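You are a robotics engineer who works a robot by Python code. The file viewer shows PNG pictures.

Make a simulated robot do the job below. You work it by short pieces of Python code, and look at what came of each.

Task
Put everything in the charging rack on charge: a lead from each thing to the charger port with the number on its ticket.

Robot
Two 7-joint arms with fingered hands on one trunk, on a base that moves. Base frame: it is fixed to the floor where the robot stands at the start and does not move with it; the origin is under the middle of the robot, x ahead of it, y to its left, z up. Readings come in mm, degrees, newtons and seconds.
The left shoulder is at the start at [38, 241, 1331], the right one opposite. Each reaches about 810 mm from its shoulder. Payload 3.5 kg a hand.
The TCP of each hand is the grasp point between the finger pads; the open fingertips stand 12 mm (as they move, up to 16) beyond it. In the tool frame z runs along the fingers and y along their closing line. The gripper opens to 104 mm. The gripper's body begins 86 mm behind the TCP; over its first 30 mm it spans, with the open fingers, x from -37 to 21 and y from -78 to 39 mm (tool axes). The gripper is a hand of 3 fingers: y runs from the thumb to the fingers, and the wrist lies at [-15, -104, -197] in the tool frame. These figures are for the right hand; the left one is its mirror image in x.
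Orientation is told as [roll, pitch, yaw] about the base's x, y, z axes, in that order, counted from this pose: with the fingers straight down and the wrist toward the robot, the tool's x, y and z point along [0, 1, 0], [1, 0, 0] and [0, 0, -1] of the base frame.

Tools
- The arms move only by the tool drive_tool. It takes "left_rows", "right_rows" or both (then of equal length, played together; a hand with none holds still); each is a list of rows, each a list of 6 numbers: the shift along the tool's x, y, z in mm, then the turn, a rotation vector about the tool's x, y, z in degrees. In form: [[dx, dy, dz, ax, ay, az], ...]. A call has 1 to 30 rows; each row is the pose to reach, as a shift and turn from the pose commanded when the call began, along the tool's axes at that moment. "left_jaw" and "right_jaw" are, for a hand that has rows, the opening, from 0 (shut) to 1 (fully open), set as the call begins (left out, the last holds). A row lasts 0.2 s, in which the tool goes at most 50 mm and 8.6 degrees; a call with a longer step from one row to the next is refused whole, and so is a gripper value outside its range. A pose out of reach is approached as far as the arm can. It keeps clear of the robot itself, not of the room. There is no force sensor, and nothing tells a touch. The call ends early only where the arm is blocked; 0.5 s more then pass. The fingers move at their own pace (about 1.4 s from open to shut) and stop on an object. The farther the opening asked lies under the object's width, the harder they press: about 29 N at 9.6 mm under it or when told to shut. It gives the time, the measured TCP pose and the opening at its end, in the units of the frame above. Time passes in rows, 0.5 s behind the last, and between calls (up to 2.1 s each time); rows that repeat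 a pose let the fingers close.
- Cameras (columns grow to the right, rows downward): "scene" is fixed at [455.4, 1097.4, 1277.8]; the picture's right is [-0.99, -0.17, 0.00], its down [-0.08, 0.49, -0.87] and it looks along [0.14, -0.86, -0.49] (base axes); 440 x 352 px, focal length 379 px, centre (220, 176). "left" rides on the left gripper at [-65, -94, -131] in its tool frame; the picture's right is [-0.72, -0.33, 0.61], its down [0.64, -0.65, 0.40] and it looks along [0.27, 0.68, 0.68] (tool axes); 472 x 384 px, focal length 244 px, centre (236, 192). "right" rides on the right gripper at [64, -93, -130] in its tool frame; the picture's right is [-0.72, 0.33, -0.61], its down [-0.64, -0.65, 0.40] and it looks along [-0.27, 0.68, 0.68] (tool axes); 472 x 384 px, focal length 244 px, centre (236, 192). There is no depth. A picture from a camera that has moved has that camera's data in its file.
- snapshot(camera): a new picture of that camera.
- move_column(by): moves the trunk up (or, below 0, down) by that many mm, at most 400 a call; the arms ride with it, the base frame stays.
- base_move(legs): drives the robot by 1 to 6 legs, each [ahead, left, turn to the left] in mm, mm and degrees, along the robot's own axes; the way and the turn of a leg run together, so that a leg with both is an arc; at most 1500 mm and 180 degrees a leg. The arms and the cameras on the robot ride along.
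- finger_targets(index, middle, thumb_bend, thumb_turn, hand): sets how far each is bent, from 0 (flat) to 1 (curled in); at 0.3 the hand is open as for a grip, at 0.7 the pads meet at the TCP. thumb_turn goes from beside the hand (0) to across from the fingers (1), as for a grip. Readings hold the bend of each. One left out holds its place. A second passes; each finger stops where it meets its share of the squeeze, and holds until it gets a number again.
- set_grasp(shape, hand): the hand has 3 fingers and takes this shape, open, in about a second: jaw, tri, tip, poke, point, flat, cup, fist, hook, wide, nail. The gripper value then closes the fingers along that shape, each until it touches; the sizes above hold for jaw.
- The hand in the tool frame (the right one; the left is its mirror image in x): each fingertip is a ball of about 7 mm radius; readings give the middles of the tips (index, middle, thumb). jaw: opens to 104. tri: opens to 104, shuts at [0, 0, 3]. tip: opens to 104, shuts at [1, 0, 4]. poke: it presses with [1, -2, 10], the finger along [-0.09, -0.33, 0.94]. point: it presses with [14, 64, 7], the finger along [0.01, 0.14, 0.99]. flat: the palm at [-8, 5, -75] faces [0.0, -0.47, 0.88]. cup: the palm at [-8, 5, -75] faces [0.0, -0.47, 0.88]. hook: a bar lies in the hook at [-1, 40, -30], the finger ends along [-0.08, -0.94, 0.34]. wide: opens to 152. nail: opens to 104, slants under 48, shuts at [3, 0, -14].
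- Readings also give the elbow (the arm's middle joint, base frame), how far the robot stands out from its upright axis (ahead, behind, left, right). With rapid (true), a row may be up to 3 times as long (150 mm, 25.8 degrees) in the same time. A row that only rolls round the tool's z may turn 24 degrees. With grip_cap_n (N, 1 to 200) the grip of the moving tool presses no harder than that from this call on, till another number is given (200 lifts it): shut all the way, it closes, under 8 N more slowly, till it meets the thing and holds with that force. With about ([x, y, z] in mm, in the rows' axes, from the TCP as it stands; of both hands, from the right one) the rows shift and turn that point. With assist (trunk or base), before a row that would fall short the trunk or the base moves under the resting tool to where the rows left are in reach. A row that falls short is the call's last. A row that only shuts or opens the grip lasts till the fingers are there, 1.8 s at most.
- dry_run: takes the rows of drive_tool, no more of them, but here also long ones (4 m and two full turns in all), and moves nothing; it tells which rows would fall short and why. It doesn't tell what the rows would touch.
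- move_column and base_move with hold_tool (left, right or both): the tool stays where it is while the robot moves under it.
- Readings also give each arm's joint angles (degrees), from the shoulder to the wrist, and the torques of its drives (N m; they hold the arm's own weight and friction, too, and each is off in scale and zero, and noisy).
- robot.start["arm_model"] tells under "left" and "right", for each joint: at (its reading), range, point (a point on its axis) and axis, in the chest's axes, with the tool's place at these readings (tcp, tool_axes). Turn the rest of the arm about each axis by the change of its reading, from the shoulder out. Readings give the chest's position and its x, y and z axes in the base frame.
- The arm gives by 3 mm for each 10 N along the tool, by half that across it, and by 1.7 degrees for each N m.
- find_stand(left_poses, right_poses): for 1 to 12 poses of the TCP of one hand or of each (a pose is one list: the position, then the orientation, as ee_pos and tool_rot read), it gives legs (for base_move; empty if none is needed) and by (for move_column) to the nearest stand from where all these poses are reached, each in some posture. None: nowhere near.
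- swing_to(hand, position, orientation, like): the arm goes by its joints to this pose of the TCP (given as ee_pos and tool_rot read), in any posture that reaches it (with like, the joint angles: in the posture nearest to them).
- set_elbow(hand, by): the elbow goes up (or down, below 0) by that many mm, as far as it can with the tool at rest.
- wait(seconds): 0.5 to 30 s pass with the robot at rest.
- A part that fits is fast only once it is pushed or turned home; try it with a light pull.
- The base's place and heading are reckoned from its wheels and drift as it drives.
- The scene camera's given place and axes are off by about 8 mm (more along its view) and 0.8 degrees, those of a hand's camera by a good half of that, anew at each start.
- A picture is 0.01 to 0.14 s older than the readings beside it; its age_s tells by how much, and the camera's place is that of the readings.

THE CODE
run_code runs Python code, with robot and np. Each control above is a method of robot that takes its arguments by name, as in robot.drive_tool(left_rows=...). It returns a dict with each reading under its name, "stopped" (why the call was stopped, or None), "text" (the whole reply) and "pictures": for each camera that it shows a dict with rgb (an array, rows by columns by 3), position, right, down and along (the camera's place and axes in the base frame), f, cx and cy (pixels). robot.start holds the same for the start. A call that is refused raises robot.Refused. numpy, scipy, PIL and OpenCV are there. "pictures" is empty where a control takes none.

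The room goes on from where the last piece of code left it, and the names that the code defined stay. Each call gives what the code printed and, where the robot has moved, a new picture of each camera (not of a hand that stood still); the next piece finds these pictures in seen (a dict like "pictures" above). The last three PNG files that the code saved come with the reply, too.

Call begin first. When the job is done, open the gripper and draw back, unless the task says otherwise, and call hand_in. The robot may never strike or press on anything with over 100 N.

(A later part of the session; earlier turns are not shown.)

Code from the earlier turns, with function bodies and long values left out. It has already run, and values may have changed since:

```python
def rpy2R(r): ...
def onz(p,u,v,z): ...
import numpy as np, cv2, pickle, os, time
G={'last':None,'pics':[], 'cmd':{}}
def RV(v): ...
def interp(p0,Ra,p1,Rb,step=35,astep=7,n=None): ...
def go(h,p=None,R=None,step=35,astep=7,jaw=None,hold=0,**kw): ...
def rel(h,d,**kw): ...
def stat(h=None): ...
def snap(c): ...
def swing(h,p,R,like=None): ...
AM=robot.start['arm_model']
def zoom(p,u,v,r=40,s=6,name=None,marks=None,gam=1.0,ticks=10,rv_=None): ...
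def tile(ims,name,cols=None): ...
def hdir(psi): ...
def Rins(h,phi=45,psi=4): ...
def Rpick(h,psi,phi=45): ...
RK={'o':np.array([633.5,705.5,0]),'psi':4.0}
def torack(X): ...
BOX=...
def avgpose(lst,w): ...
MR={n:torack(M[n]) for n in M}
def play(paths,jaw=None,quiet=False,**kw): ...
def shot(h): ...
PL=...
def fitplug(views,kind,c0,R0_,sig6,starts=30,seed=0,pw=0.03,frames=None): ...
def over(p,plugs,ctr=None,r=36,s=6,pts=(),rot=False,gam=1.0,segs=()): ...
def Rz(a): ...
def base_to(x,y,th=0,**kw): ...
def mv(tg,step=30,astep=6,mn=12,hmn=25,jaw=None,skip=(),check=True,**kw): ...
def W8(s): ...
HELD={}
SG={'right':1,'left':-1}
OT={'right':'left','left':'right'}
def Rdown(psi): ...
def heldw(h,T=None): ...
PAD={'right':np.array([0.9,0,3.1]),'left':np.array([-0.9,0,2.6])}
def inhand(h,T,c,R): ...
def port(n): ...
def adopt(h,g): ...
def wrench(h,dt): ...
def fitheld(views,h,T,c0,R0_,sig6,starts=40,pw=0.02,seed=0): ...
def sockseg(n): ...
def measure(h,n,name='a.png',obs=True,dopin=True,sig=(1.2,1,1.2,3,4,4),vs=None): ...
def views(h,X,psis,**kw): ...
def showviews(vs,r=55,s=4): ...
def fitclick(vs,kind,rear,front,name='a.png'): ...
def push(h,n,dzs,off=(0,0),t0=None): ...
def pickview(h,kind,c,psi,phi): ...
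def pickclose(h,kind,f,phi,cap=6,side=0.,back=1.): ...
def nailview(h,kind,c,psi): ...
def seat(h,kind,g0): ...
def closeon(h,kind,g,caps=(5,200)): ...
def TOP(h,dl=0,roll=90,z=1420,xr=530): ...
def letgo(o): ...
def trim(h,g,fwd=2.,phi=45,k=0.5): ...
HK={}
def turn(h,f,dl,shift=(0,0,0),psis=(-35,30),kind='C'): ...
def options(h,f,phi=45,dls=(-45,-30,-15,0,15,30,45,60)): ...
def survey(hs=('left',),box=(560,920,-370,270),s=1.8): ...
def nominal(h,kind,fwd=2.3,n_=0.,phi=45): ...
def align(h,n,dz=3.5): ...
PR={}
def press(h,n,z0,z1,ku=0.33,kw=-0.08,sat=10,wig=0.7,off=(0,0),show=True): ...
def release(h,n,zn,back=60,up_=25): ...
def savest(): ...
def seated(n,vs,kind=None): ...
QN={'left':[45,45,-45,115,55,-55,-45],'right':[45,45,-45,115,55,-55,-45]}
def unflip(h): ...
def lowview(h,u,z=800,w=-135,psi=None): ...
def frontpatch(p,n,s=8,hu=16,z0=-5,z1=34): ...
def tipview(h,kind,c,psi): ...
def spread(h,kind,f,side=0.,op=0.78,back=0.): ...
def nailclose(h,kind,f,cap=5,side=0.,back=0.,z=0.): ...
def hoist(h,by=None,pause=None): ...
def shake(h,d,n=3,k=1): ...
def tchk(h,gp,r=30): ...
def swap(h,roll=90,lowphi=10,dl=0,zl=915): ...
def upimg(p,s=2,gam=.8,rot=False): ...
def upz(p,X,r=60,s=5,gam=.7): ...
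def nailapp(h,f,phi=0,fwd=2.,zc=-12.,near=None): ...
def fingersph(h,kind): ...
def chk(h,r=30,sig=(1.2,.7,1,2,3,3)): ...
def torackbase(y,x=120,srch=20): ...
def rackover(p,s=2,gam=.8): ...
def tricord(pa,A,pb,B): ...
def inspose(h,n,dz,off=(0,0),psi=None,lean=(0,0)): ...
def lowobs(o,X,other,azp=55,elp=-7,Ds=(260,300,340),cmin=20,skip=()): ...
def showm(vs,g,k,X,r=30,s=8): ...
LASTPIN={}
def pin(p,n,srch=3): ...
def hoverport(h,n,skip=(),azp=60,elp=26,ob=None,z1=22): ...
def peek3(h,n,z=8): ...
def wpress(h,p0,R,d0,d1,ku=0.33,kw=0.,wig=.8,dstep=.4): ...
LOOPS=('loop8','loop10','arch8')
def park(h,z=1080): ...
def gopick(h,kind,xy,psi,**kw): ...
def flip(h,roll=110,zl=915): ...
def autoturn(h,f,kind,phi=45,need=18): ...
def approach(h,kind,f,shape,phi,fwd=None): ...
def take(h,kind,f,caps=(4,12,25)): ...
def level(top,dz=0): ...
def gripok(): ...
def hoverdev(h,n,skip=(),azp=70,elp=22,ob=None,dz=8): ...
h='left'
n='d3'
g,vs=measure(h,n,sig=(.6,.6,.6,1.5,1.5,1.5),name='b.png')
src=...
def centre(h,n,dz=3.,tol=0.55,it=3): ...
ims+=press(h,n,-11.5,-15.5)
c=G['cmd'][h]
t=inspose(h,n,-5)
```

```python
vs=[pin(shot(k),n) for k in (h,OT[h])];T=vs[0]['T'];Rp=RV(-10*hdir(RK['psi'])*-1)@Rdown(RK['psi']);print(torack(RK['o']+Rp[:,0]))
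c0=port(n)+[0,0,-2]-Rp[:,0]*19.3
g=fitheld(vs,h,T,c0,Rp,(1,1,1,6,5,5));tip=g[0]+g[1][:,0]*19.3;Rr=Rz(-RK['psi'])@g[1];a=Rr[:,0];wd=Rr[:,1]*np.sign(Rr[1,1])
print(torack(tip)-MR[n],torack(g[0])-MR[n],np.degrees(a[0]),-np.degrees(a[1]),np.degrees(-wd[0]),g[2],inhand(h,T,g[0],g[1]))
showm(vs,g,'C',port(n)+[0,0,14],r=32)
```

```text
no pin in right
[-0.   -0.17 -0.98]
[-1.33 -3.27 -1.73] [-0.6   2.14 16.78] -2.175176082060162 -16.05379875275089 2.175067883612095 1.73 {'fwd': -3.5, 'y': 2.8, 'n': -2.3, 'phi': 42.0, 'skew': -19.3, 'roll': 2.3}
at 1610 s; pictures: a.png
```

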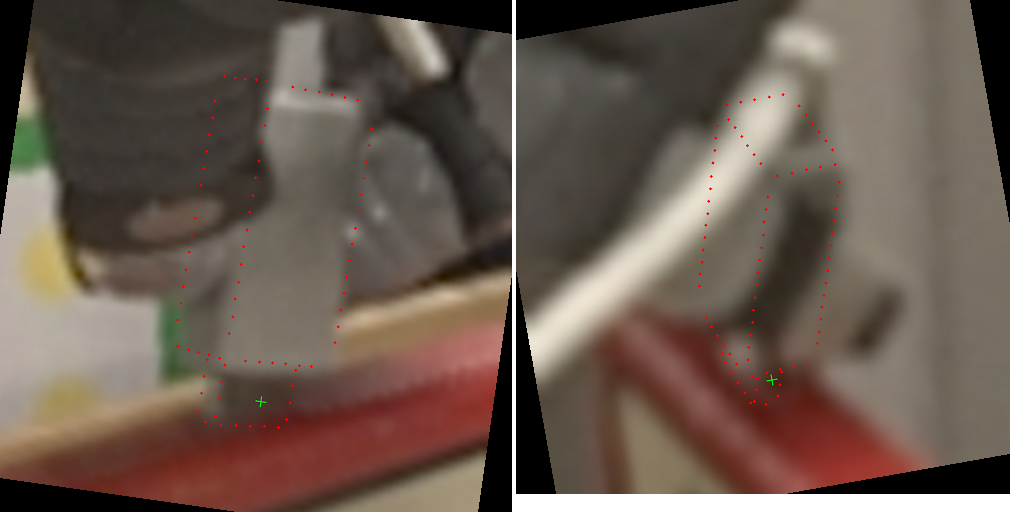

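```python
src='''
def swap(h,roll=90,lowphi=10,dl=0,zl=915,dz=0):
    o=OT[h];s=SG[h];T=TOP(h,dl,roll,1420+dz);c=T[0];Y=np.array([0,1.,0]);Z=np.array([0,0,1.]);c0=c*[1,1,0]+dz*Z
    up_=[(c0-s*90*Y+970*Z,Rins(h,35,0)),(c0-s*140*Y+1060*Z,Rpick(h,s*150,45)),(c0-s*150*Y+1190*Z,Rpick(h,s*100,45)),(c0-s*80*Y+1330*Z,rpy2R([s*85,0,dl])),T]
    dn=[(c0+s*110*Y+1390*Z,None),(c0+s*190*Y+1310*Z,rpy2R([-s*80,0,0])),(c0+s*200*Y+1170*Z,Rpick(o,-s*100,45)),(c0+s*140*Y+1020*Z,Rpick(o,-s*155,45)),(c0+s*15*Y+[-10,0,zl],Rins(o,lowphi,0))]
    mv({h:up_,o:dn},step=22)
def redangle(h,x=50,roll=100):
    """at the rack: h goes up with its plug, the other hand brings its plug under it and lets go"""
    o=OT[h];s=SG[h];b=G['last']['robot x, y, heading'];Y=np.array([0,1.,0]);Z=np.array([0,0,1.])
    c0=np.array([b[0]+500,b[1],0]);mv({h:[(G['cmd'][h][0]+[-10,0,60],None),(c0-s*140*Y+1130*Z,Rins(h,45,4))],o:[(G['cmd'][o][0]+[-10,0,70],None),(c0+s*120*Y+1110*Z,Rins(o,45,4))]},step=15,skip=LOOPS,mn=0)
    base_to(x,b[1]);T=TOP(h,0,roll,1480,520);c0=T[0]*[1,1,0]
    mv({h:[(c0-s*150*Y+1250*Z,Rpick(h,s*100,45)),(c0-s*80*Y+1390*Z,rpy2R([s*85,0,0])),T],o:[(c0+s*110*Y+1080*Z,None),(c0+s*60*Y+1020*Z,None),(c0+s*15*Y+[5,0,985],Rins(o,45,0))]},step=18)
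    letgo(o);W8(5);vs=views(o,T[0]-[0,0,512],(-s*35,0,s*32),up_=55);showviews(vs,r=42,s=6);return vs
'''
open('/workdir/lib29.py','a').write(src);exec(src)
G['contact'][h]=False;rel(h,[0,0,20],step=3);vs=redangle('right');print(G['last']['right_fingertips'])
```

```text
[[0.4, 11.7, 4.2], [-8.9, -2.2, -57.6], [1.3, -13.2, 3.8]]
at 1643 s; pictures: scene, right, left, a.png
```

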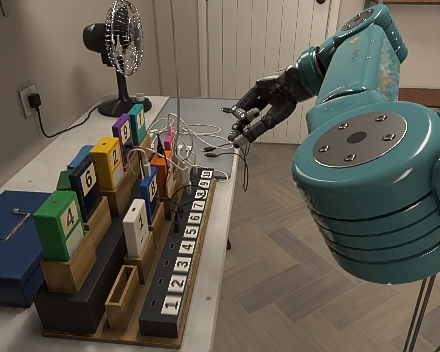

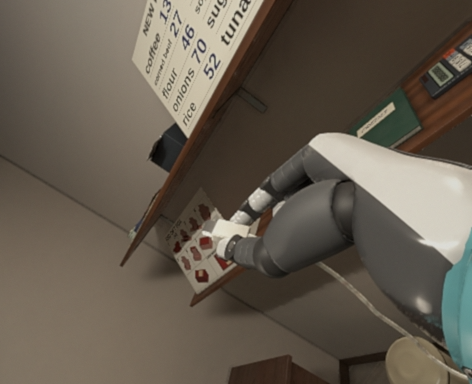

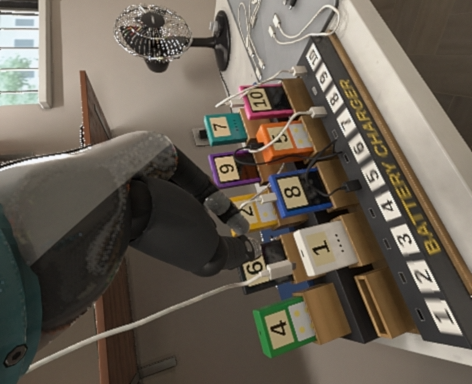

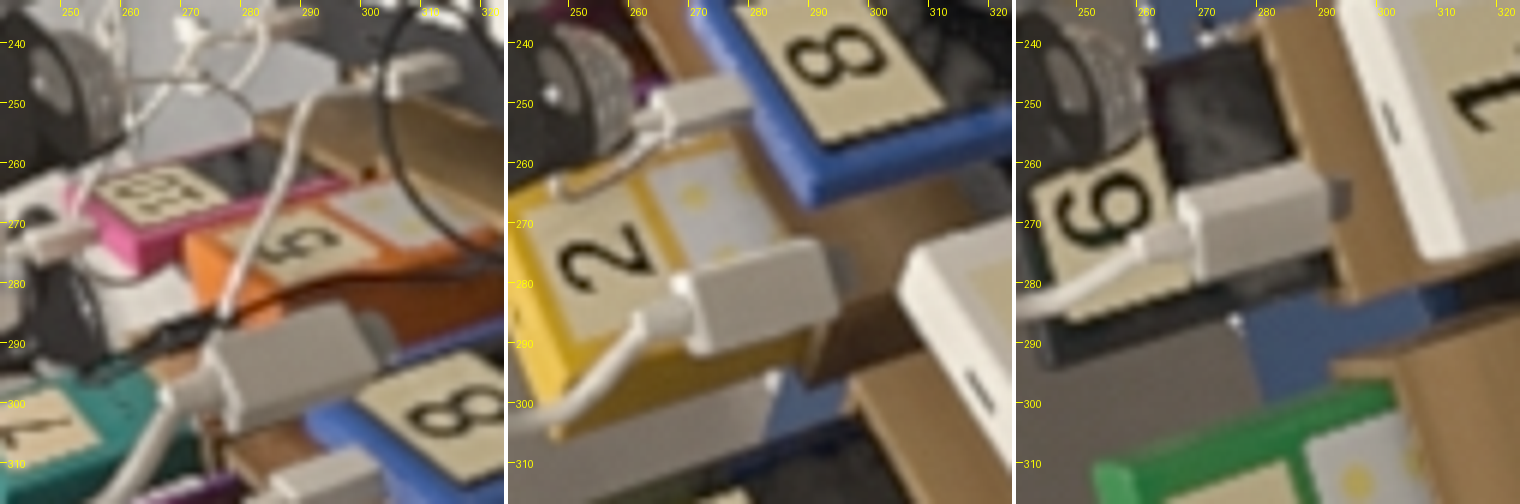

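```python
S=snap('scene');upimg(S,2).save('a.png')
tile([upimg(v,1,rot=False) for v in vs]+[upimg(shot('right'),1)],'b.png',2);stat()
```

```text
left [ 511.9  592.2 1023.7] [ 45.2   0.  -58.1] open 7.0 err [-0.51  0.24  0.42] [ 0.02 -0.12 -0.15] q [ 67.   2. -84. 105.   8. -92.  19.]
right [ 566.9  636.9 1481.2] [100.1   0.    0. ] open 9.5 err [-0.27 -0.15  0.31] [ 0.03 -0.   -0.07] q [ 91.  40. -53. 104.  70. -28. 118.]
base [46.8, 667.5, -0.4] chest [76.2, 668.9, 1274.0] [0.9968, -0.005, -0.0797] out [563.0, 240.0, 297.0, 494.0] t 1643.0
at 1643 s; pictures: a.png, b.png
```

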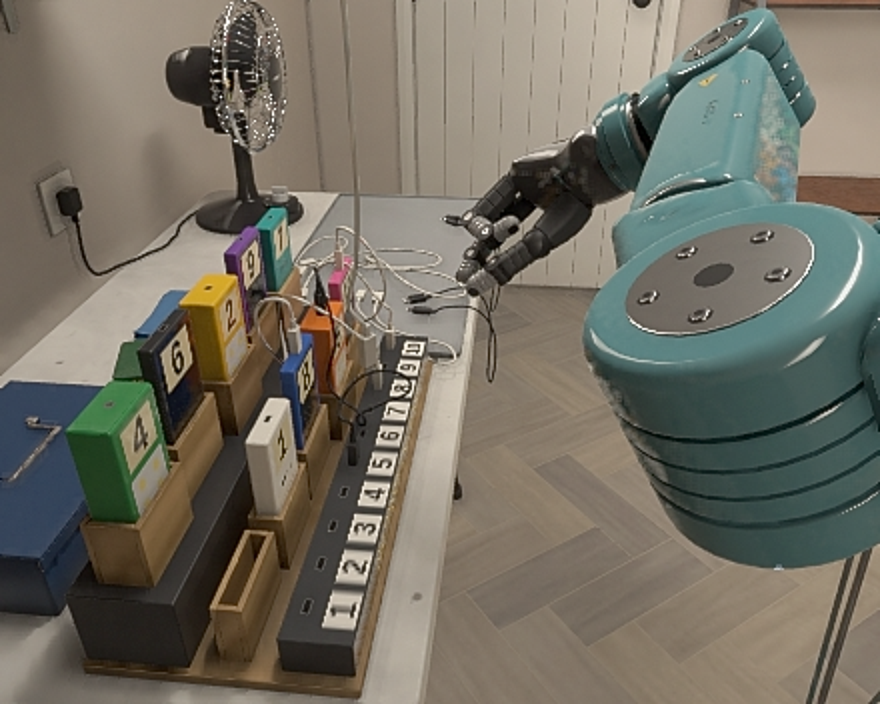

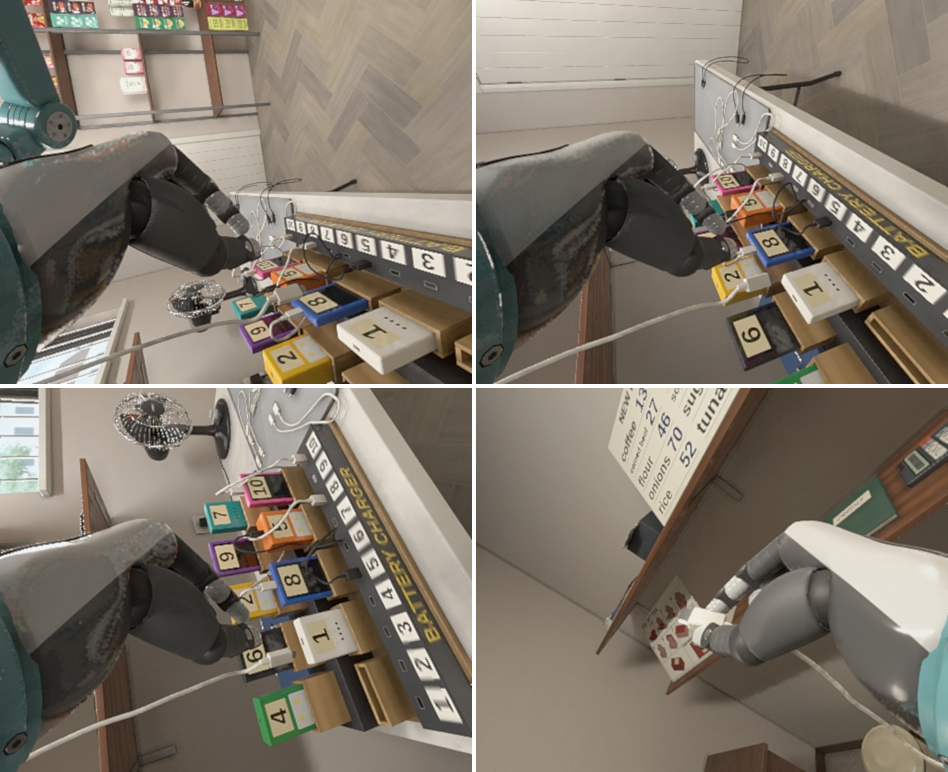

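```python
open('/workdir/notes.txt','a').write('MISHAP: red phone d3 was lifted out of its holder on a jammed plug (t~1612-1640) and dropped; search.\n')
mv({'left':[(np.array([470,700,1060.]),Rins('left',45,0)),(np.array([480,850,1050.]),Rpick('left',-120,10))]},step=20);v1=shot('left')
mv({'left':(np.array([450,850,1000.]),Rpick('left',-60,-15))},step=20);v2=shot('left')
tile([upimg(v,2,.7) for v in (v1,v2)],'a.png');print(v1['along'],v2['along'])
```

```text
[ 0.67 -0.21 -0.72] [ 0.37  0.72 -0.58]
at 1650 s; pictures: scene, left, a.png
```

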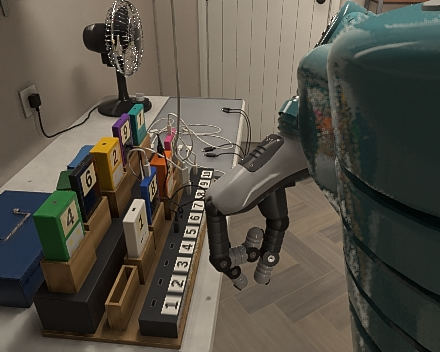

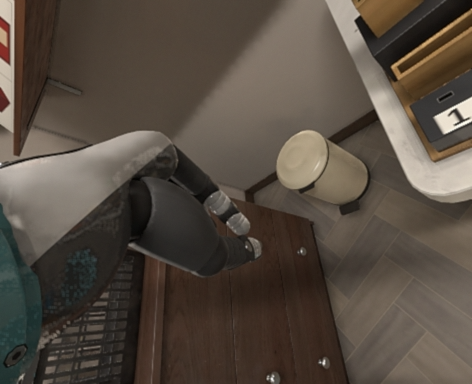

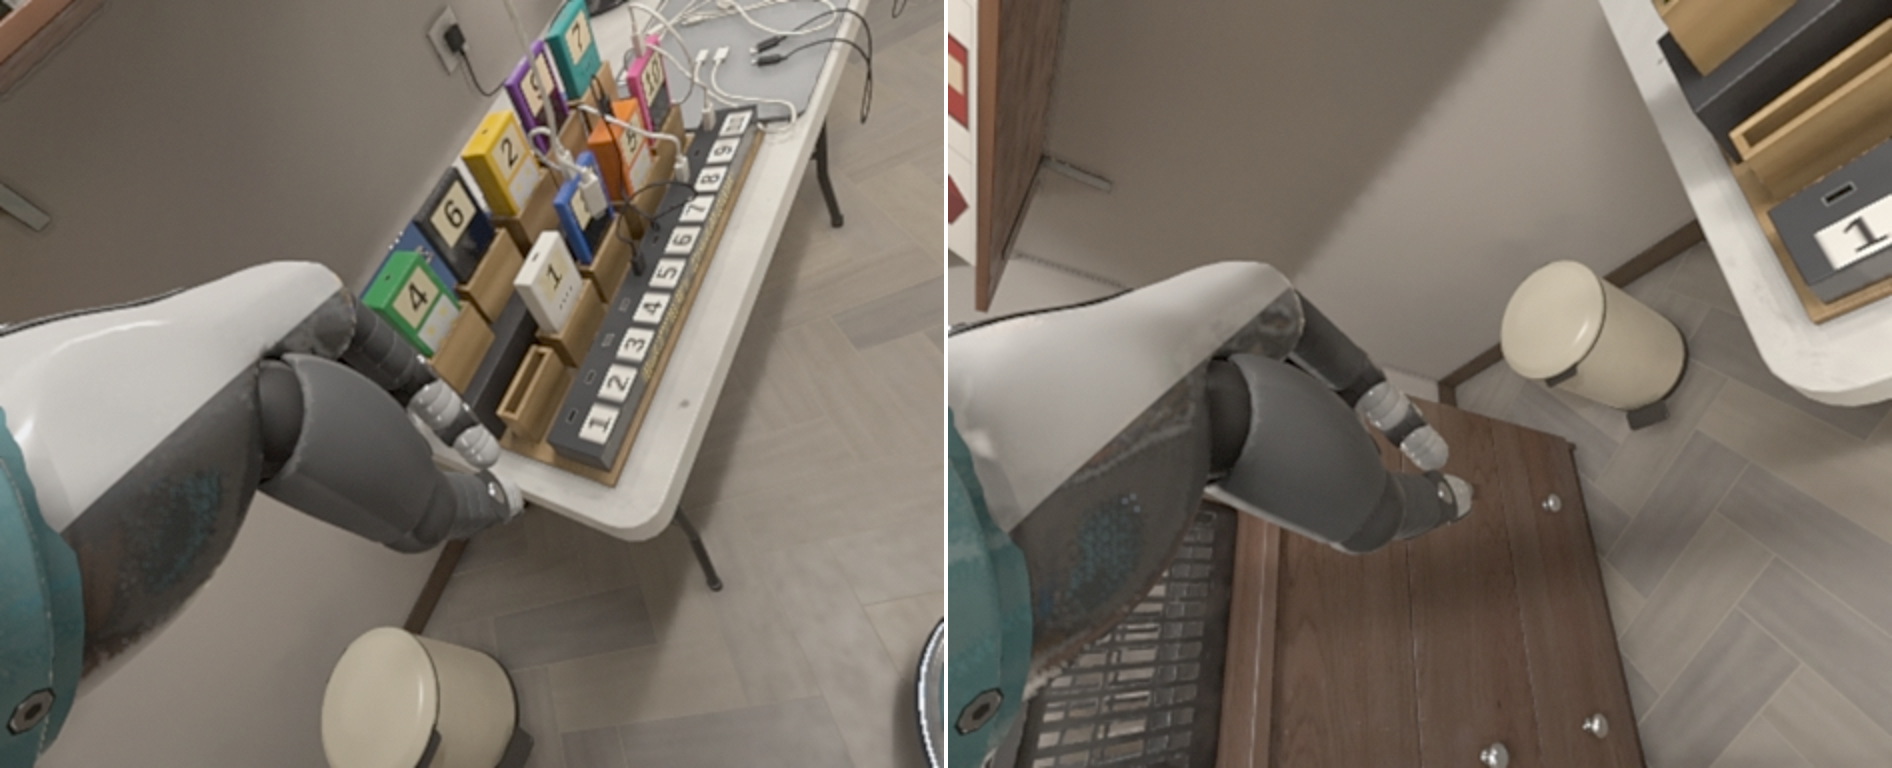

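```python
ims=[]
def tryview(h,p,R,**kw):
    try: mv({h:(np.array(p,float),R)},step=25,**kw)
    except Exception as e: print(str(e)[:200]);return None
    v=shot(h);print(v['position'].round(),v['along'].round(2));return v
for p,R in (([430,850,950],Rpick('left',-120,-35)),([420,820,950],Rpick('left',-170,-30)),([420,860,780],Rpick('left',-125,35))):
    v=tryview('left',p,R)
    if v: ims.append(upimg(v,1,.65))
tile(ims,'a.png')
```

```text
[ 279.  786. 1025.] [ 0.9   0.19 -0.4 ]
[ 279.  896. 1035.] [ 0.69 -0.57 -0.45]
[353. 936. 929.] [ 0.46 -0.53 -0.71]
at 1659 s; pictures: scene, left, a.png
```

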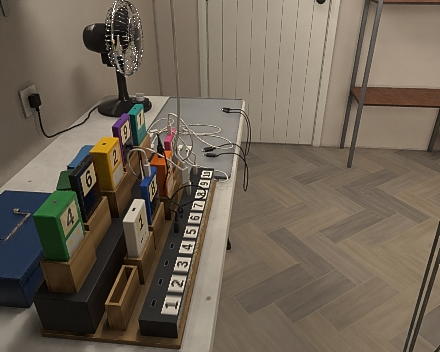

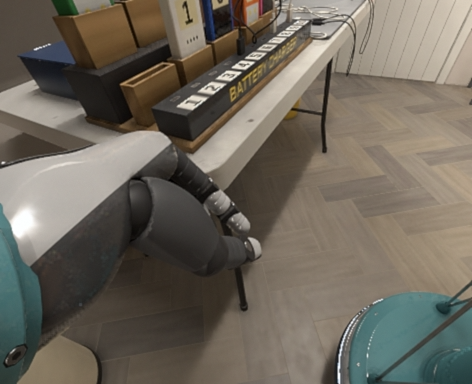

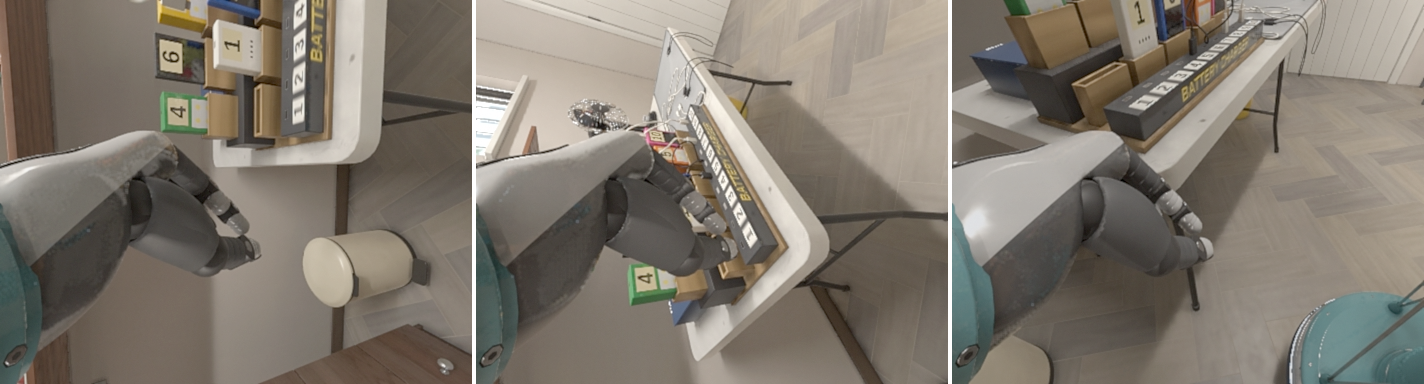

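```python
ims=[]
for p,R in (([380,950,900],Rpick('left',-90,50)),([330,1000,900],Rpick('left',-30,45)),([300,1000,900],Rpick('left',20,30))):
    v=tryview('left',p,R)
    if v: ims.append(upimg(v,1,.65))
tile(ims,'a.png')
```

```text
[ 282. 1012. 1038.] [ 0.68 -0.34 -0.65]
[ 236.  939. 1043.] [ 0.59  0.45 -0.67]
[ 324.  904. 1050.] [-0.14  0.67 -0.73]
at 1666 s; pictures: scene, left, a.png
```

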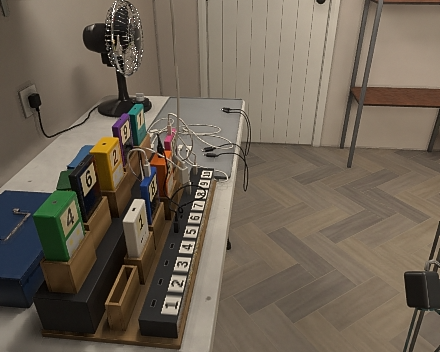

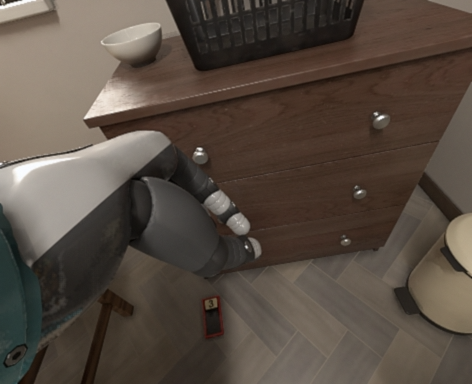

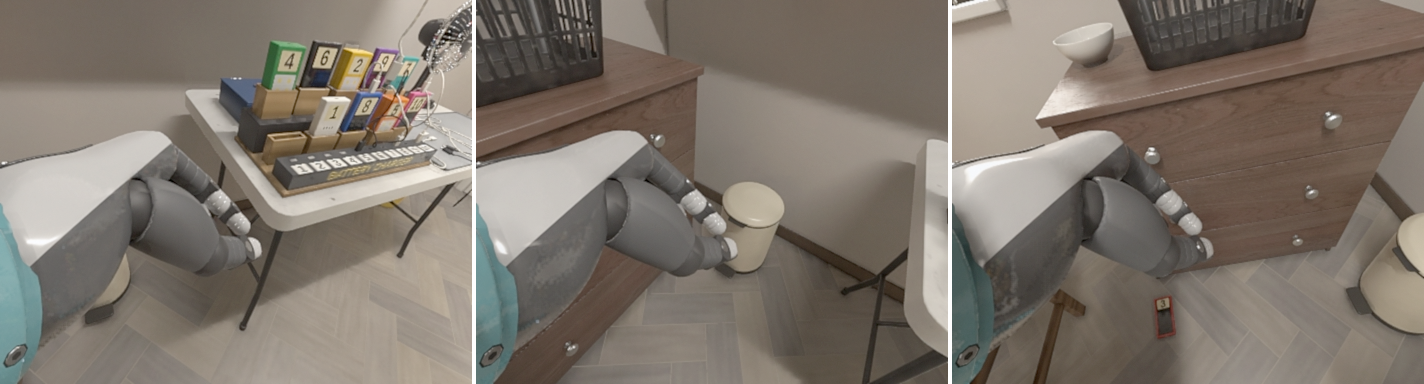

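```python
vph=v;PH=onz(v,212,317,7);print(PH,onz(v,211,297,7),onz(v,214,337,7),G['last']['trunk travel left (down, up)'])
open('/workdir/notes.txt','a').write('red phone lies face up on floor at %s (fell ~1 m). must fetch.\n'%PH.round())
zoom(v,212,317,30,10,'b.png',gam=.6)
mv({'left':[(np.array([400,900,1000.]),Rpick('left',-90,35)),(np.array([450,780,1050.]),Rpick('left',-150,45)),(np.array([460,690,1030.]),Rins('left',45,0))]},step=25)
T=G['cmd']['right'];vs=views('left',T[0]+[15,-10,-512],(-35,0,32),up_=55);showviews(vs,r=42,s=6)
```

```text
[  36.68 1196.31    7.  ] [  25.41 1275.93    7.  ] [  50.8  1124.58    7.  ] [-370.0, 384.0]
Traceback (most recent call last):
  File "code236", line 4, in <module>
    mv({'left':[(np.array([400,900,1000.]),Rpick('left',-90,35)),(np.array([450,780,1050.]),Rpick('left',-150,45)),(np.array([460,690,1030.]),Rins('left',45,0))]},step=25)
    ~~^^^^^^^^^^^^^^^^^^^^^^^^^^^^^^^^^^^^^^^^^^^^^^^^^^^^^^^^^^^^^^^^^^^^^^^^^^^^^^^^^^^^^^^^^^^^^^^^^^^^^^^^^^^^^^^^^^^^^^^^^^^^^^^^^^^^^^^^^^^^^^^^^^^^^^^^^^^^^^^^^^^^^
Exception: dry: left hand would fall short: row 2, 3, 4, 5, 6, 7, 8, 9, 10, 11, 12, 13, 14, 15, 16, 17, 18, 19, 20, 21, 22, 23 (row 2: joint 4 at its end (1 is at the shoulder); short by 17.0 mm and 11.0 degrees; another posture of the arm reaches the last pose; with assist the robot looks for a place from which the rows are in reach)
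at 1666 s; pictures: scene, b.png
```

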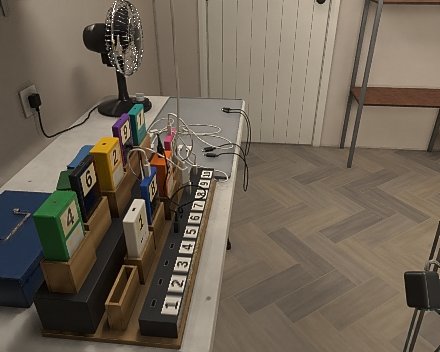

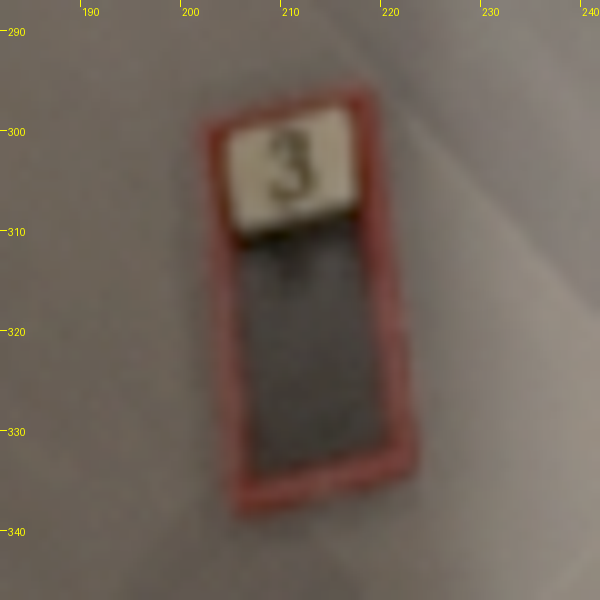

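```python
print(robot.find_stand(left_poses=[[37,1196,12,0,0,90]])['text'][:600])
print(robot.find_stand(left_poses=[[37,1196,12,0,0,0]])['text'][:600])
mv({'left':[(np.array([400,1000,860.]),Rpick('left',0,30)),(np.array([430,930,900.]),Rpick('left',-80,35)),(np.array([480,800,1000.]),Rpick('left',-150,45)),(np.array([490,690,1030.]),Rins('left',45,0))]},step=25)
T=G['cmd']['right'];vs=views('left',T[0]+[15,-10,-512],(-35,0,32),up_=55);showviews(vs,r=42,s=6)
```

```text
legs: None
by: None
legs: None
by: None
Traceback (most recent call last):
  File "code237", line 3, in <module>
    mv({'left':[(np.array([400,1000,860.]),Rpick('left',0,30)),(np.array([430,930,900.]),Rpick('left',-80,35)),(np.array([480,800,1000.]),Rpick('left',-150,45)),(np.array([490,690,1030.]),Rins('left',45,0))]},step=25)
    ~~^^^^^^^^^^^^^^^^^^^^^^^^^^^^^^^^^^^^^^^^^^^^^^^^^^^^^^^^^^^^^^^^^^^^^^^^^^^^^^^^^^^^^^^^^^^^^^^^^^^^^^^^^^^^^^^^^^^^^^^^^^^^^^^^^^^^^^^^^^^^^^^^^^^^^^^^^^^^^^^^^^^^^^^^^^^^^^^^^^^^^^^^^^^^^^^^^^^^^^^^^^^^^^^^^^^
Exception: dry: left hand would fall short: row 6, 7, 8, 9, 19 (row 6: joint 5 at its end (1 is at the shoulder); short by 3.0 mm and 3.0 degrees; another posture of the arm reaches the last pose; with assist the robot looks for a place from which the rows are in reach)
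at 1666 s; pictures: scene
```

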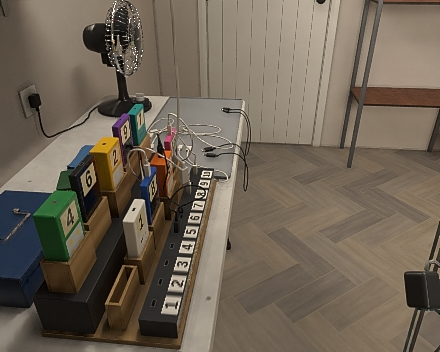

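```python
stat('left');print(G['last']['chest position'],AM['left']['point'],AM['left']['tcp'])
for z in (400,300,250,200,150,100,60,30,10):
    out=[]
    for ori in ([0,0,0],[0,-28,0],[0,28,0],[0,-28,-90],[0,28,-90],[0,-28,90],[0,28,90]):
        r=robot.find_stand(left_poses=[[37,1196,z]+ori]);out.append(None if r['by'] is None else round(r['by']))
    print(z,out)
```

```text
left [ 299.8 1000.3  898.9] [-29.7   0.2 110.3] open 7.0 err [-0.11  0.16 -0.58] [-0.15  0.11  0.16] q [-22.  20. -22. 140. 138. 115. -47.]
[76.9, 670.1, 1275.6] [[20.0, 173.5, 0.0], [20.0, 240.5, 0.0], [33.9, 259.5, -87.4], [94.1, 296.4, -288.4], [159.1, 266.0, -228.3], [244.3, 205.9, -70.2], [279.5, 205.9, -112.5]] [358.3, 190.8, -262.1]
400 [-300, -300, -300, -300, -300, -300, -300]
300 [-300, -300, -300, -300, -300, -300, -300]
250 [-300, None, -300, None, -300, None, -300]
200 [None, None, -300, None, -300, None, -300]
150 [None, None, None, None, None, None, None]
100 [None, None, None, None, None, None, None]
60 [None, None, None, None, None, None, None]
30 [None, None, None, None, None, None, None]
10 [None, None, None, None, None, None, None]
at 1666 s; pictures: scene
```

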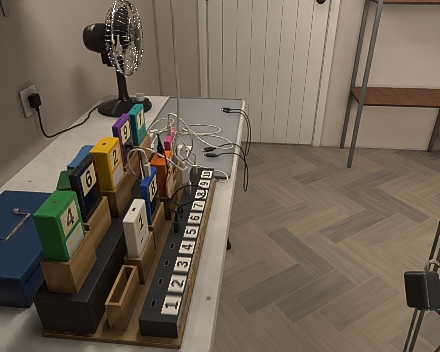

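```python
swing('left',np.array([440,900,1060.]),Rins('left',45,0),like=QN['left'])
mv({'left':(np.array([490,690,1030.]),Rins('left',45,0))},step=25)
T=G['cmd']['right'];vs=views('left',T[0]+[15,-10,-512],(-35,0,32),up_=55);showviews(vs,r=42,s=6);print(G['last']['right_fingertips'])
```

```text
[[0.4, 11.7, 4.2], [-8.4, -2.1, -57.8], [0.7, -12.9, 2.7]]
at 1681 s; pictures: scene, left, a.png
```

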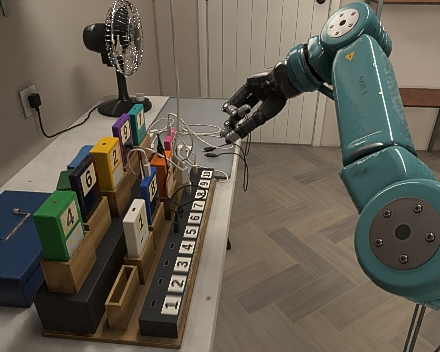

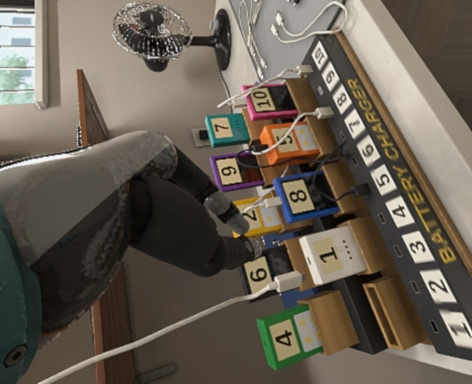

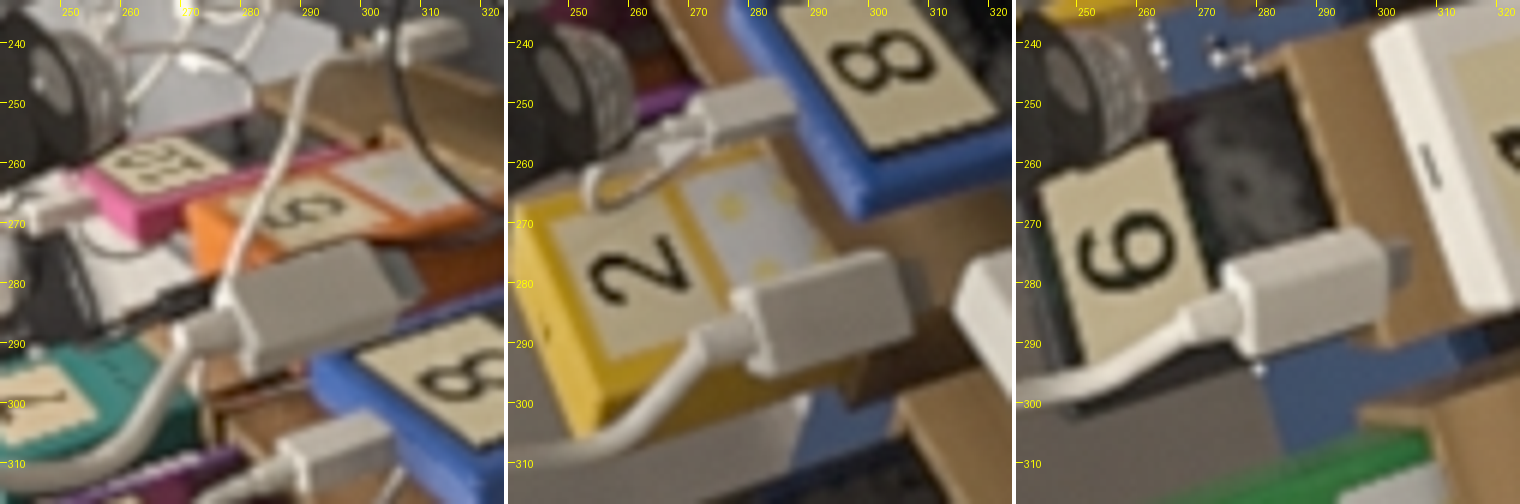

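```python
PAD['left']=np.array([-0.5,0,3.3]);PAD['right']=np.array([0.5,0,3.6])
f=fitclick(vs,'C',[(279,287.5),(280,287.5),(277,284)],[(301.5,279.5),(304,281),(299.5,277)],name='c.png');f,_=autoturn('left',f,'C')
HK['left']='C';g,I=approach('left','C',f,'tip',45);I.save('a.png')
```

```text
C L 24.8 [0.49, 0.53, 0.23] [1.12, 1.67, 0.72] c [588.65 631.35 970.72] axis [ 0.   -0.01 -1.  ] az -32 [2.61, 2.73, 2.63, 2.1, 2.14, 2.03] 2.74
(np.float64(18.0), 0, array([0., 0., 0.]), 46, 39, -32)
pred {'fwd': 2.2, 'y': -0.2, 'n': 0.1, 'phi': 44.9, 'skew': 0.1, 'roll': 0.0} 
seen {'fwd': 2.5, 'y': 1.0, 'n': 0.6, 'phi': 44.5, 'skew': 0.0, 'roll': -0.7} 2.75
at 1688 s; pictures: scene, left, c.png, a.png
```

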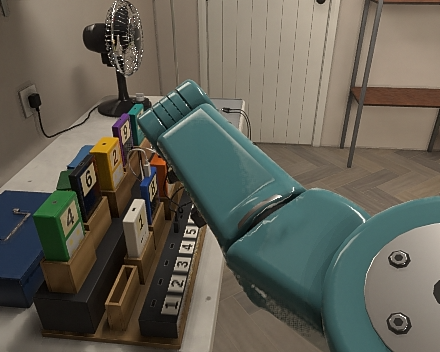

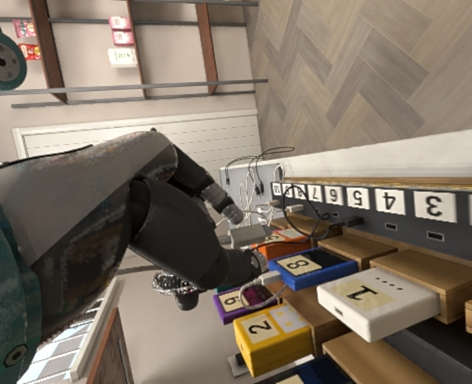

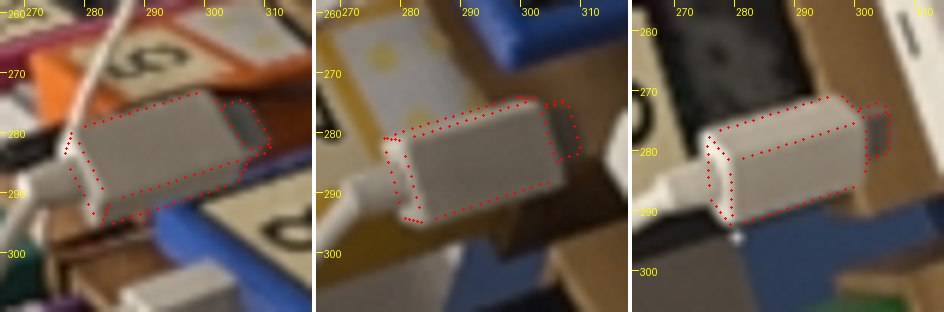

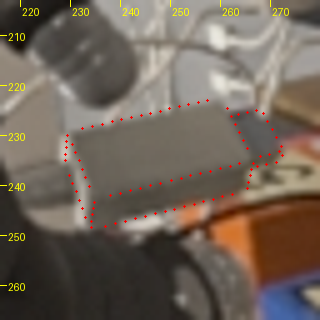

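```python
a=shot('left');g=fitplug(vs+[a,a],'C',f[0],f[1],[1,1,1,3,2,2],14);print(inhand('left',a['T'],g[0],g[1]))
trim('left',g);I2=closeon('left','C',g,(4,12,25));rel('left',[-10,0,40],step=3);tile([I2,chk('left')],'a.png');gripok()
```

```text
{'fwd': 2.0, 'y': 0.1, 'n': -0.3, 'phi': 45.2, 'skew': -0.3, 'roll': 0.1}
left {'fwd': 3.0, 'y': -0.6, 'n': 1.8, 'phi': 47.0, 'skew': -2.2, 'roll': 0.6} 2.11
4.8 [[-1.7, 9.2, 3.6], [8.1, -1.7, -58.2], [0.2, -12.9, 2.4]]
left C [-1.3 -0.6  7.1] [-0.68 -0.03  0.73] 2.42 [[-1.7, 9.2, 3.6], [0.2, -12.9, 2.4]]
right [0.4, 11.7, 4.2] [0.5, -13.3, 2.5]
left [-1.7, 9.2, 3.6] [0.2, -12.9, 2.4]
at 1695 s; pictures: scene, left, a.png
```

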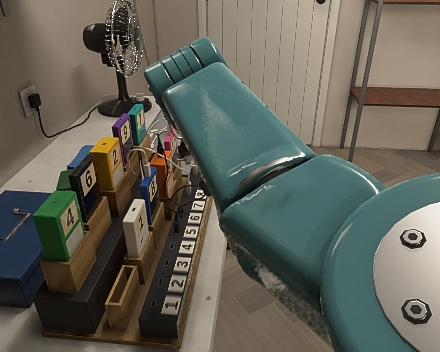

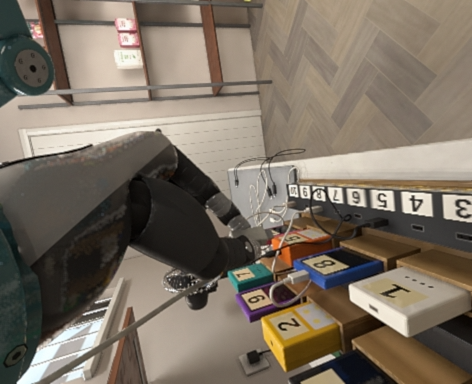

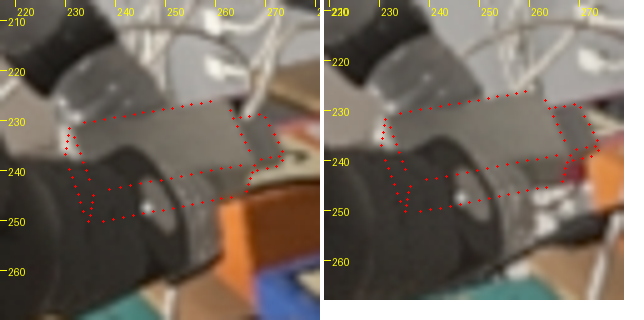

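```python
level('right',60);gripok();vs=torackbase(420,x=160);gripok();LASTPIN.clear()
tile([chk('left'),chk('right')],'c.png')
h='left';n='d9';g,vs=hoverdev(h,n)
```

```text
right [0.4, 11.7, 4.2] [0.5, -13.3, 2.5]
left [-1.7, 9.2, 3.6] [0.2, -12.9, 2.4]
reloc n 7 shift [ 0.78 -0.23 -0.09 -1.34] err med/max 0.46 1.02
reloc n 7 shift [-0.01  0.01 -0.01 -0.01] err med/max 0.46 1.01
{'o': array([618.92, 733.59,  -0.43]), 'psi': np.float64(6.238411638654771)}
right [0.4, 11.7, 4.2] [0.5, -13.3, 2.5]
left [-1.7, 9.2, 3.6] [0.2, -12.9, 2.4]
left C [-1.3 -0.5  7.5] [-0.68 -0.02  0.73] 1.72 [[-1.7, 9.2, 3.6], [0.2, -12.9, 2.4]]
right A [ 3.1 -0.8  3.7] [0.7  0.04 0.72] 2.17 [[0.4, 11.7, 4.2], [0.5, -13.3, 2.5]]
obs [ 853.6   363.05 1018.62] el,az,D,clr,hh,los,phi,dps [31, 71, 230, 45, 45, 6, 60, 0]
apart 114.0
d9 tip(w,u,z) [-1.5  -1.3   8.89] pred [ 0.1 -0.5  8.5] lean(w,u) -1.9 -1.9 yaw 0.3 sc 1.89 pins [[-0.3, -0.5, 0.0], [1.1, -0.7, -0.6]]
{'fwd': 3.2, 'y': -0.5, 'n': 1.3, 'phi': 44.8, 'skew': -3.2, 'roll': 1.3}
at 1718 s; pictures: scene, right, left, c.png, a.png
```

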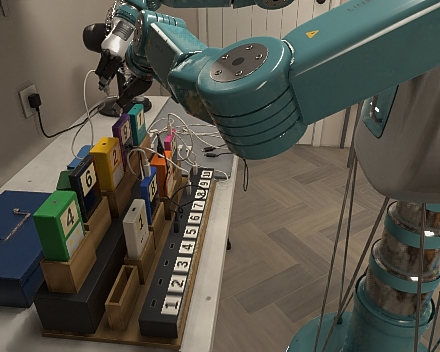

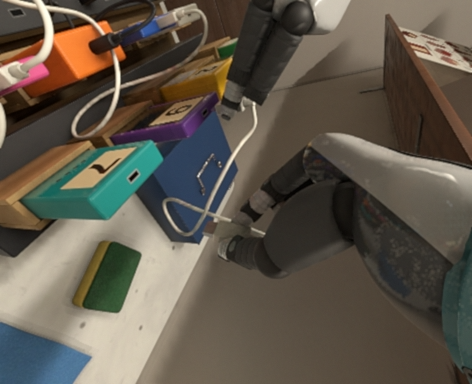

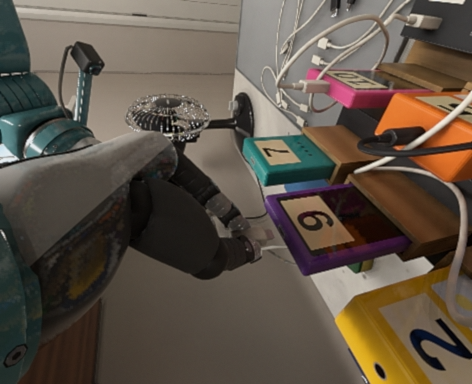

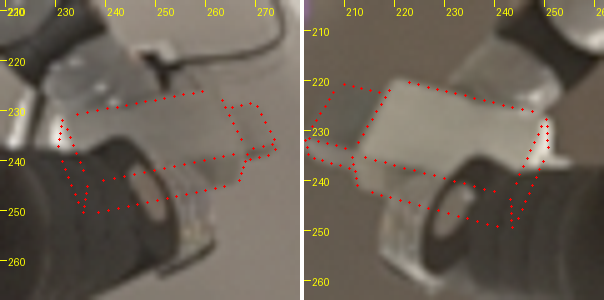

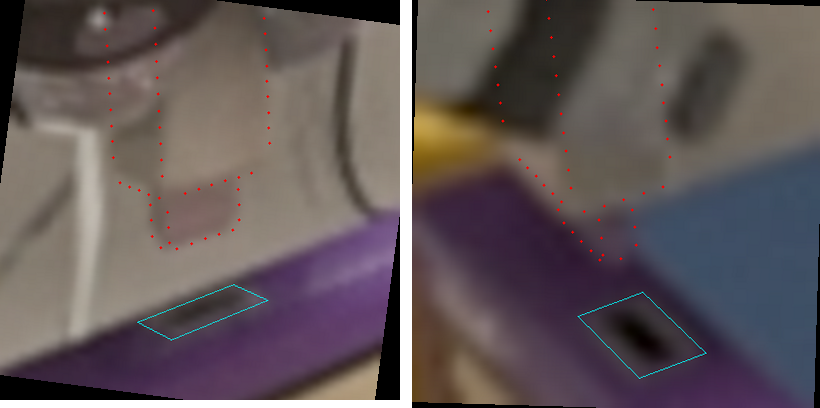

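```python
src='''
def lean(h,n,depth,name='a.png'):
    k=HELD[h][0];vs=[pin(shot(q),n) for q in (h,OT[h])];T=vs[0]['T'];Lc=PL[k]['L']/2+PL[k]['tl'];Rp=Rdown(RK['psi'])
    g=fitheld(vs,h,T,port(n)+[0,0,Lc-depth],Rp,(2,.8,.8,2,4,4));tip=g[0]+g[1][:,0]*Lc;a=(Rz(-RK['psi'])@g[1])[:,0]
    e=torack(tip)-MR[n];c=torack(g[0])-MR[n];print('tip',e.round(1),'ctr',c.round(1),'lean(w,u) %.1f %.1f'%(np.degrees(a[0]),-np.degrees(a[1])),g[2],G['last'][h+'_fingertips'][0::2])
    return e,c,[over(v,[(k,g[0],g[1])],port(n)+[0,0,12],r=r,s=s,rot=True,gam=.6,segs=sockseg(n)) for v,r,s in zip(vs,(30,21),(7,10))]
'''
open('/workdir/lib29.py','a').write(src);exec(src)
adopt(h,g)
if centre(h,n):
    press(h,n,1.5,-6,show=False);e,c,ims=lean(h,n,3);tile(ims,'a.png')
```

```text
no pin in right
d9 tip(w,u,z) [-0.4   0.96  2.72] pred [-0.2  0.6  3.1] lean(w,u) 0.0 -0.6 yaw 0.1 sc 1.98 pins [[-0.4, -0.6, -0.2], [1.1, -0.7, -0.6]]
no pin in right
d9 tip(w,u,z) [-0.32 -0.53  2.62] pred [-0.3  0.3  2.8] lean(w,u) -0.5 -1.0 yaw -0.0 sc 2.04 pins [[-0.1, 0.0, -0.2], [1.1, -0.7, -0.6]]
no pin in right
d9 tip(w,u,z) [0.24 0.02 2.7 ] pred [-0.1  0.3  3.1] lean(w,u) -0.9 -0.0 yaw 0.7 sc 1.88 pins [[-0.1, 0.2, -0.3], [1.1, -0.7, -0.6]]
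dz -6 err [-0.6 -1.   3.7] F [ 2. -3.  5.]
tip [-1.2 -2.2 -1.3] ctr [-0.7 -0.3 17.1] lean(w,u) -1.6 -5.9 1.75 [[-1.4, 9.1, 4.0], [0.7, -12.2, 3.0]]
at 1724 s; pictures: scene, left, b.png, a.png
```

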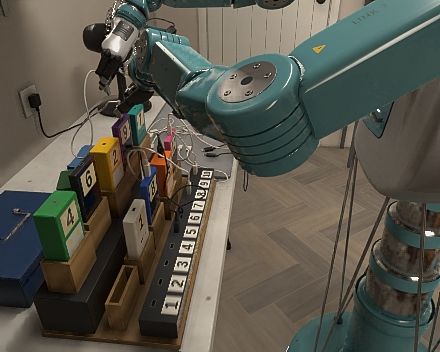

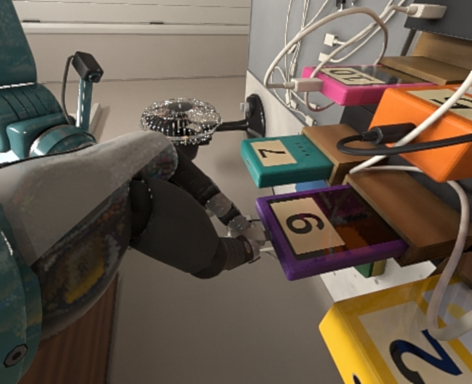

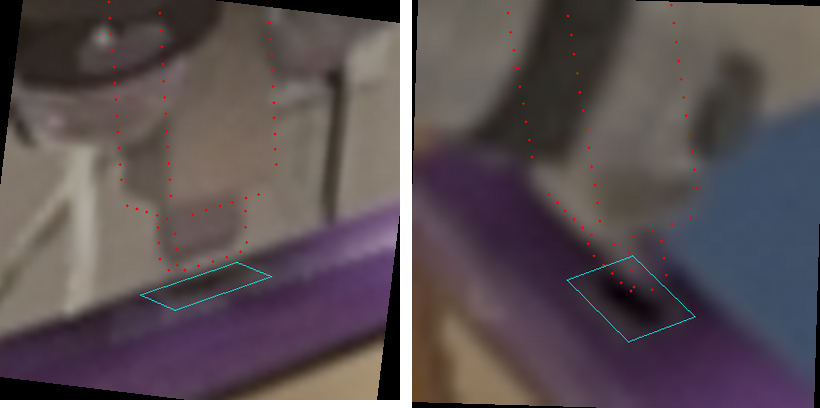

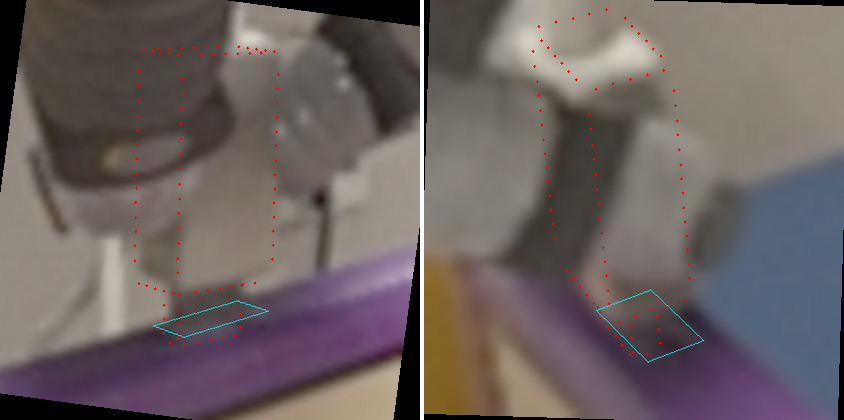

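```python
src='''
def ppose(h,n,dz,ku=0.3,kw=-0.08,kl=0.8,sat=10,off=(0,0),wv=(0,0),xl=0):
    ov=min(max(-dz-1,0),sat);lu=-SG[h]*kl*ov+xl;k=HELD[h][0];Lc=PL[k]['L']/2+PL[k]['tl']
    return inspose(h,n,dz,np.array([kw*ov,SG[h]*ku*ov+Lc*np.sin(np.radians(lu))])+off+np.array(wv),lean=(0,lu))
def press2(h,n,z0,z1,wig=0.6,**kw):
    G['contact'][h]=True;path=[];k=0;dz=z0
    if z0>0:
        r=go(h,*inspose(h,n,1.5),step=1.5);PR['t0']=np.array(r[h+'_joint torques']);dz=1.5
    else: path=interp(*G['cmd'][h],*ppose(h,n,z0,**kw),0.7,1)
    while dz>z1+1e-6:
        dz=max(dz-0.5,z1);k+=1;w=wig if dz<-0.4 else 0
        path.append(ppose(h,n,dz,wv=w*np.array([np.cos(k*np.pi/3),np.sin(k*np.pi/3)]),**kw))
    path+=[ppose(h,n,z1,**kw)]
    r=play({h:path});print('dz',z1,'err',(G['meas'][h][0]-G['cmd'][h][0]).round(1),'F',wrench(h,np.array(r[h+'_joint torques'])-PR['t0']).round(0))
'''
open('/workdir/lib29.py','a').write(src);exec(src)
press2(h,n,-6,-9);e,c,ims=lean(h,n,3);tile(ims,'a.png')
```

```text
dz -9 err [-0.  -0.   5.5] F [ 4. -3.  6.]
tip [-1.9 -1.6 -2.7] ctr [-0.9 -1.1 15.8] lean(w,u) -3.3 -1.8 2.25 [[-1.4, 9.1, 4.0], [0.1, -11.7, 3.3]]
at 1727 s; pictures: scene, left, a.png
```

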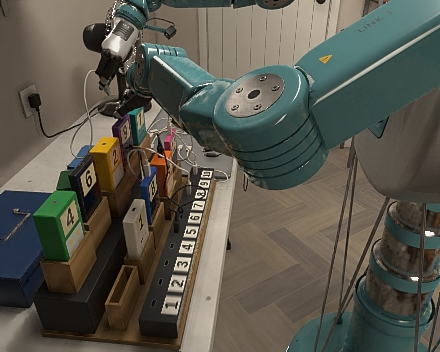

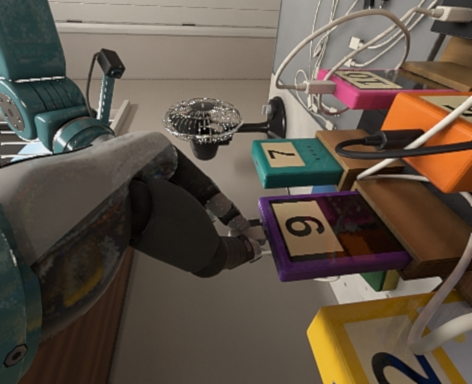

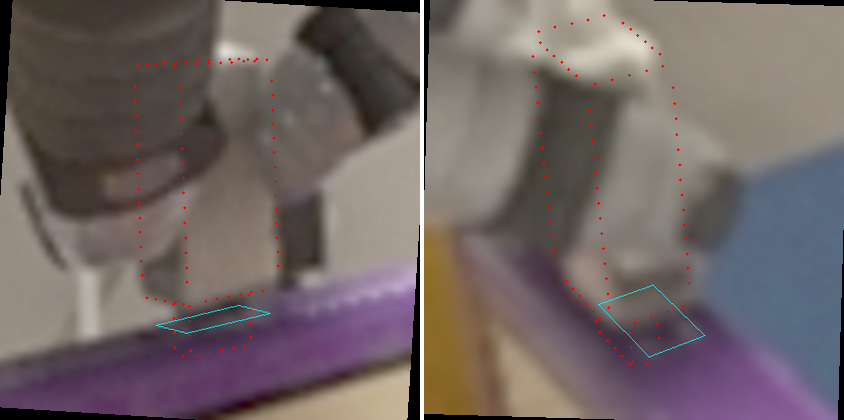

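```python
press2(h,n,-9,-12.5,kw=0.05);e,c,ims=lean(h,n,5);tile(ims,'a.png')
```

```text
dz -12.5 err [ 0.1 -0.2  4.8] F [ 3. -3.  8.]
tip [-1.2 -0.3 -5.6] ctr [-0.  -1.1 12.9] lean(w,u) -3.6 2.3 1.85 [[-1.4, 9.1, 4.0], [0.1, -11.7, 3.3]]
at 1729 s; pictures: scene, a.png
```

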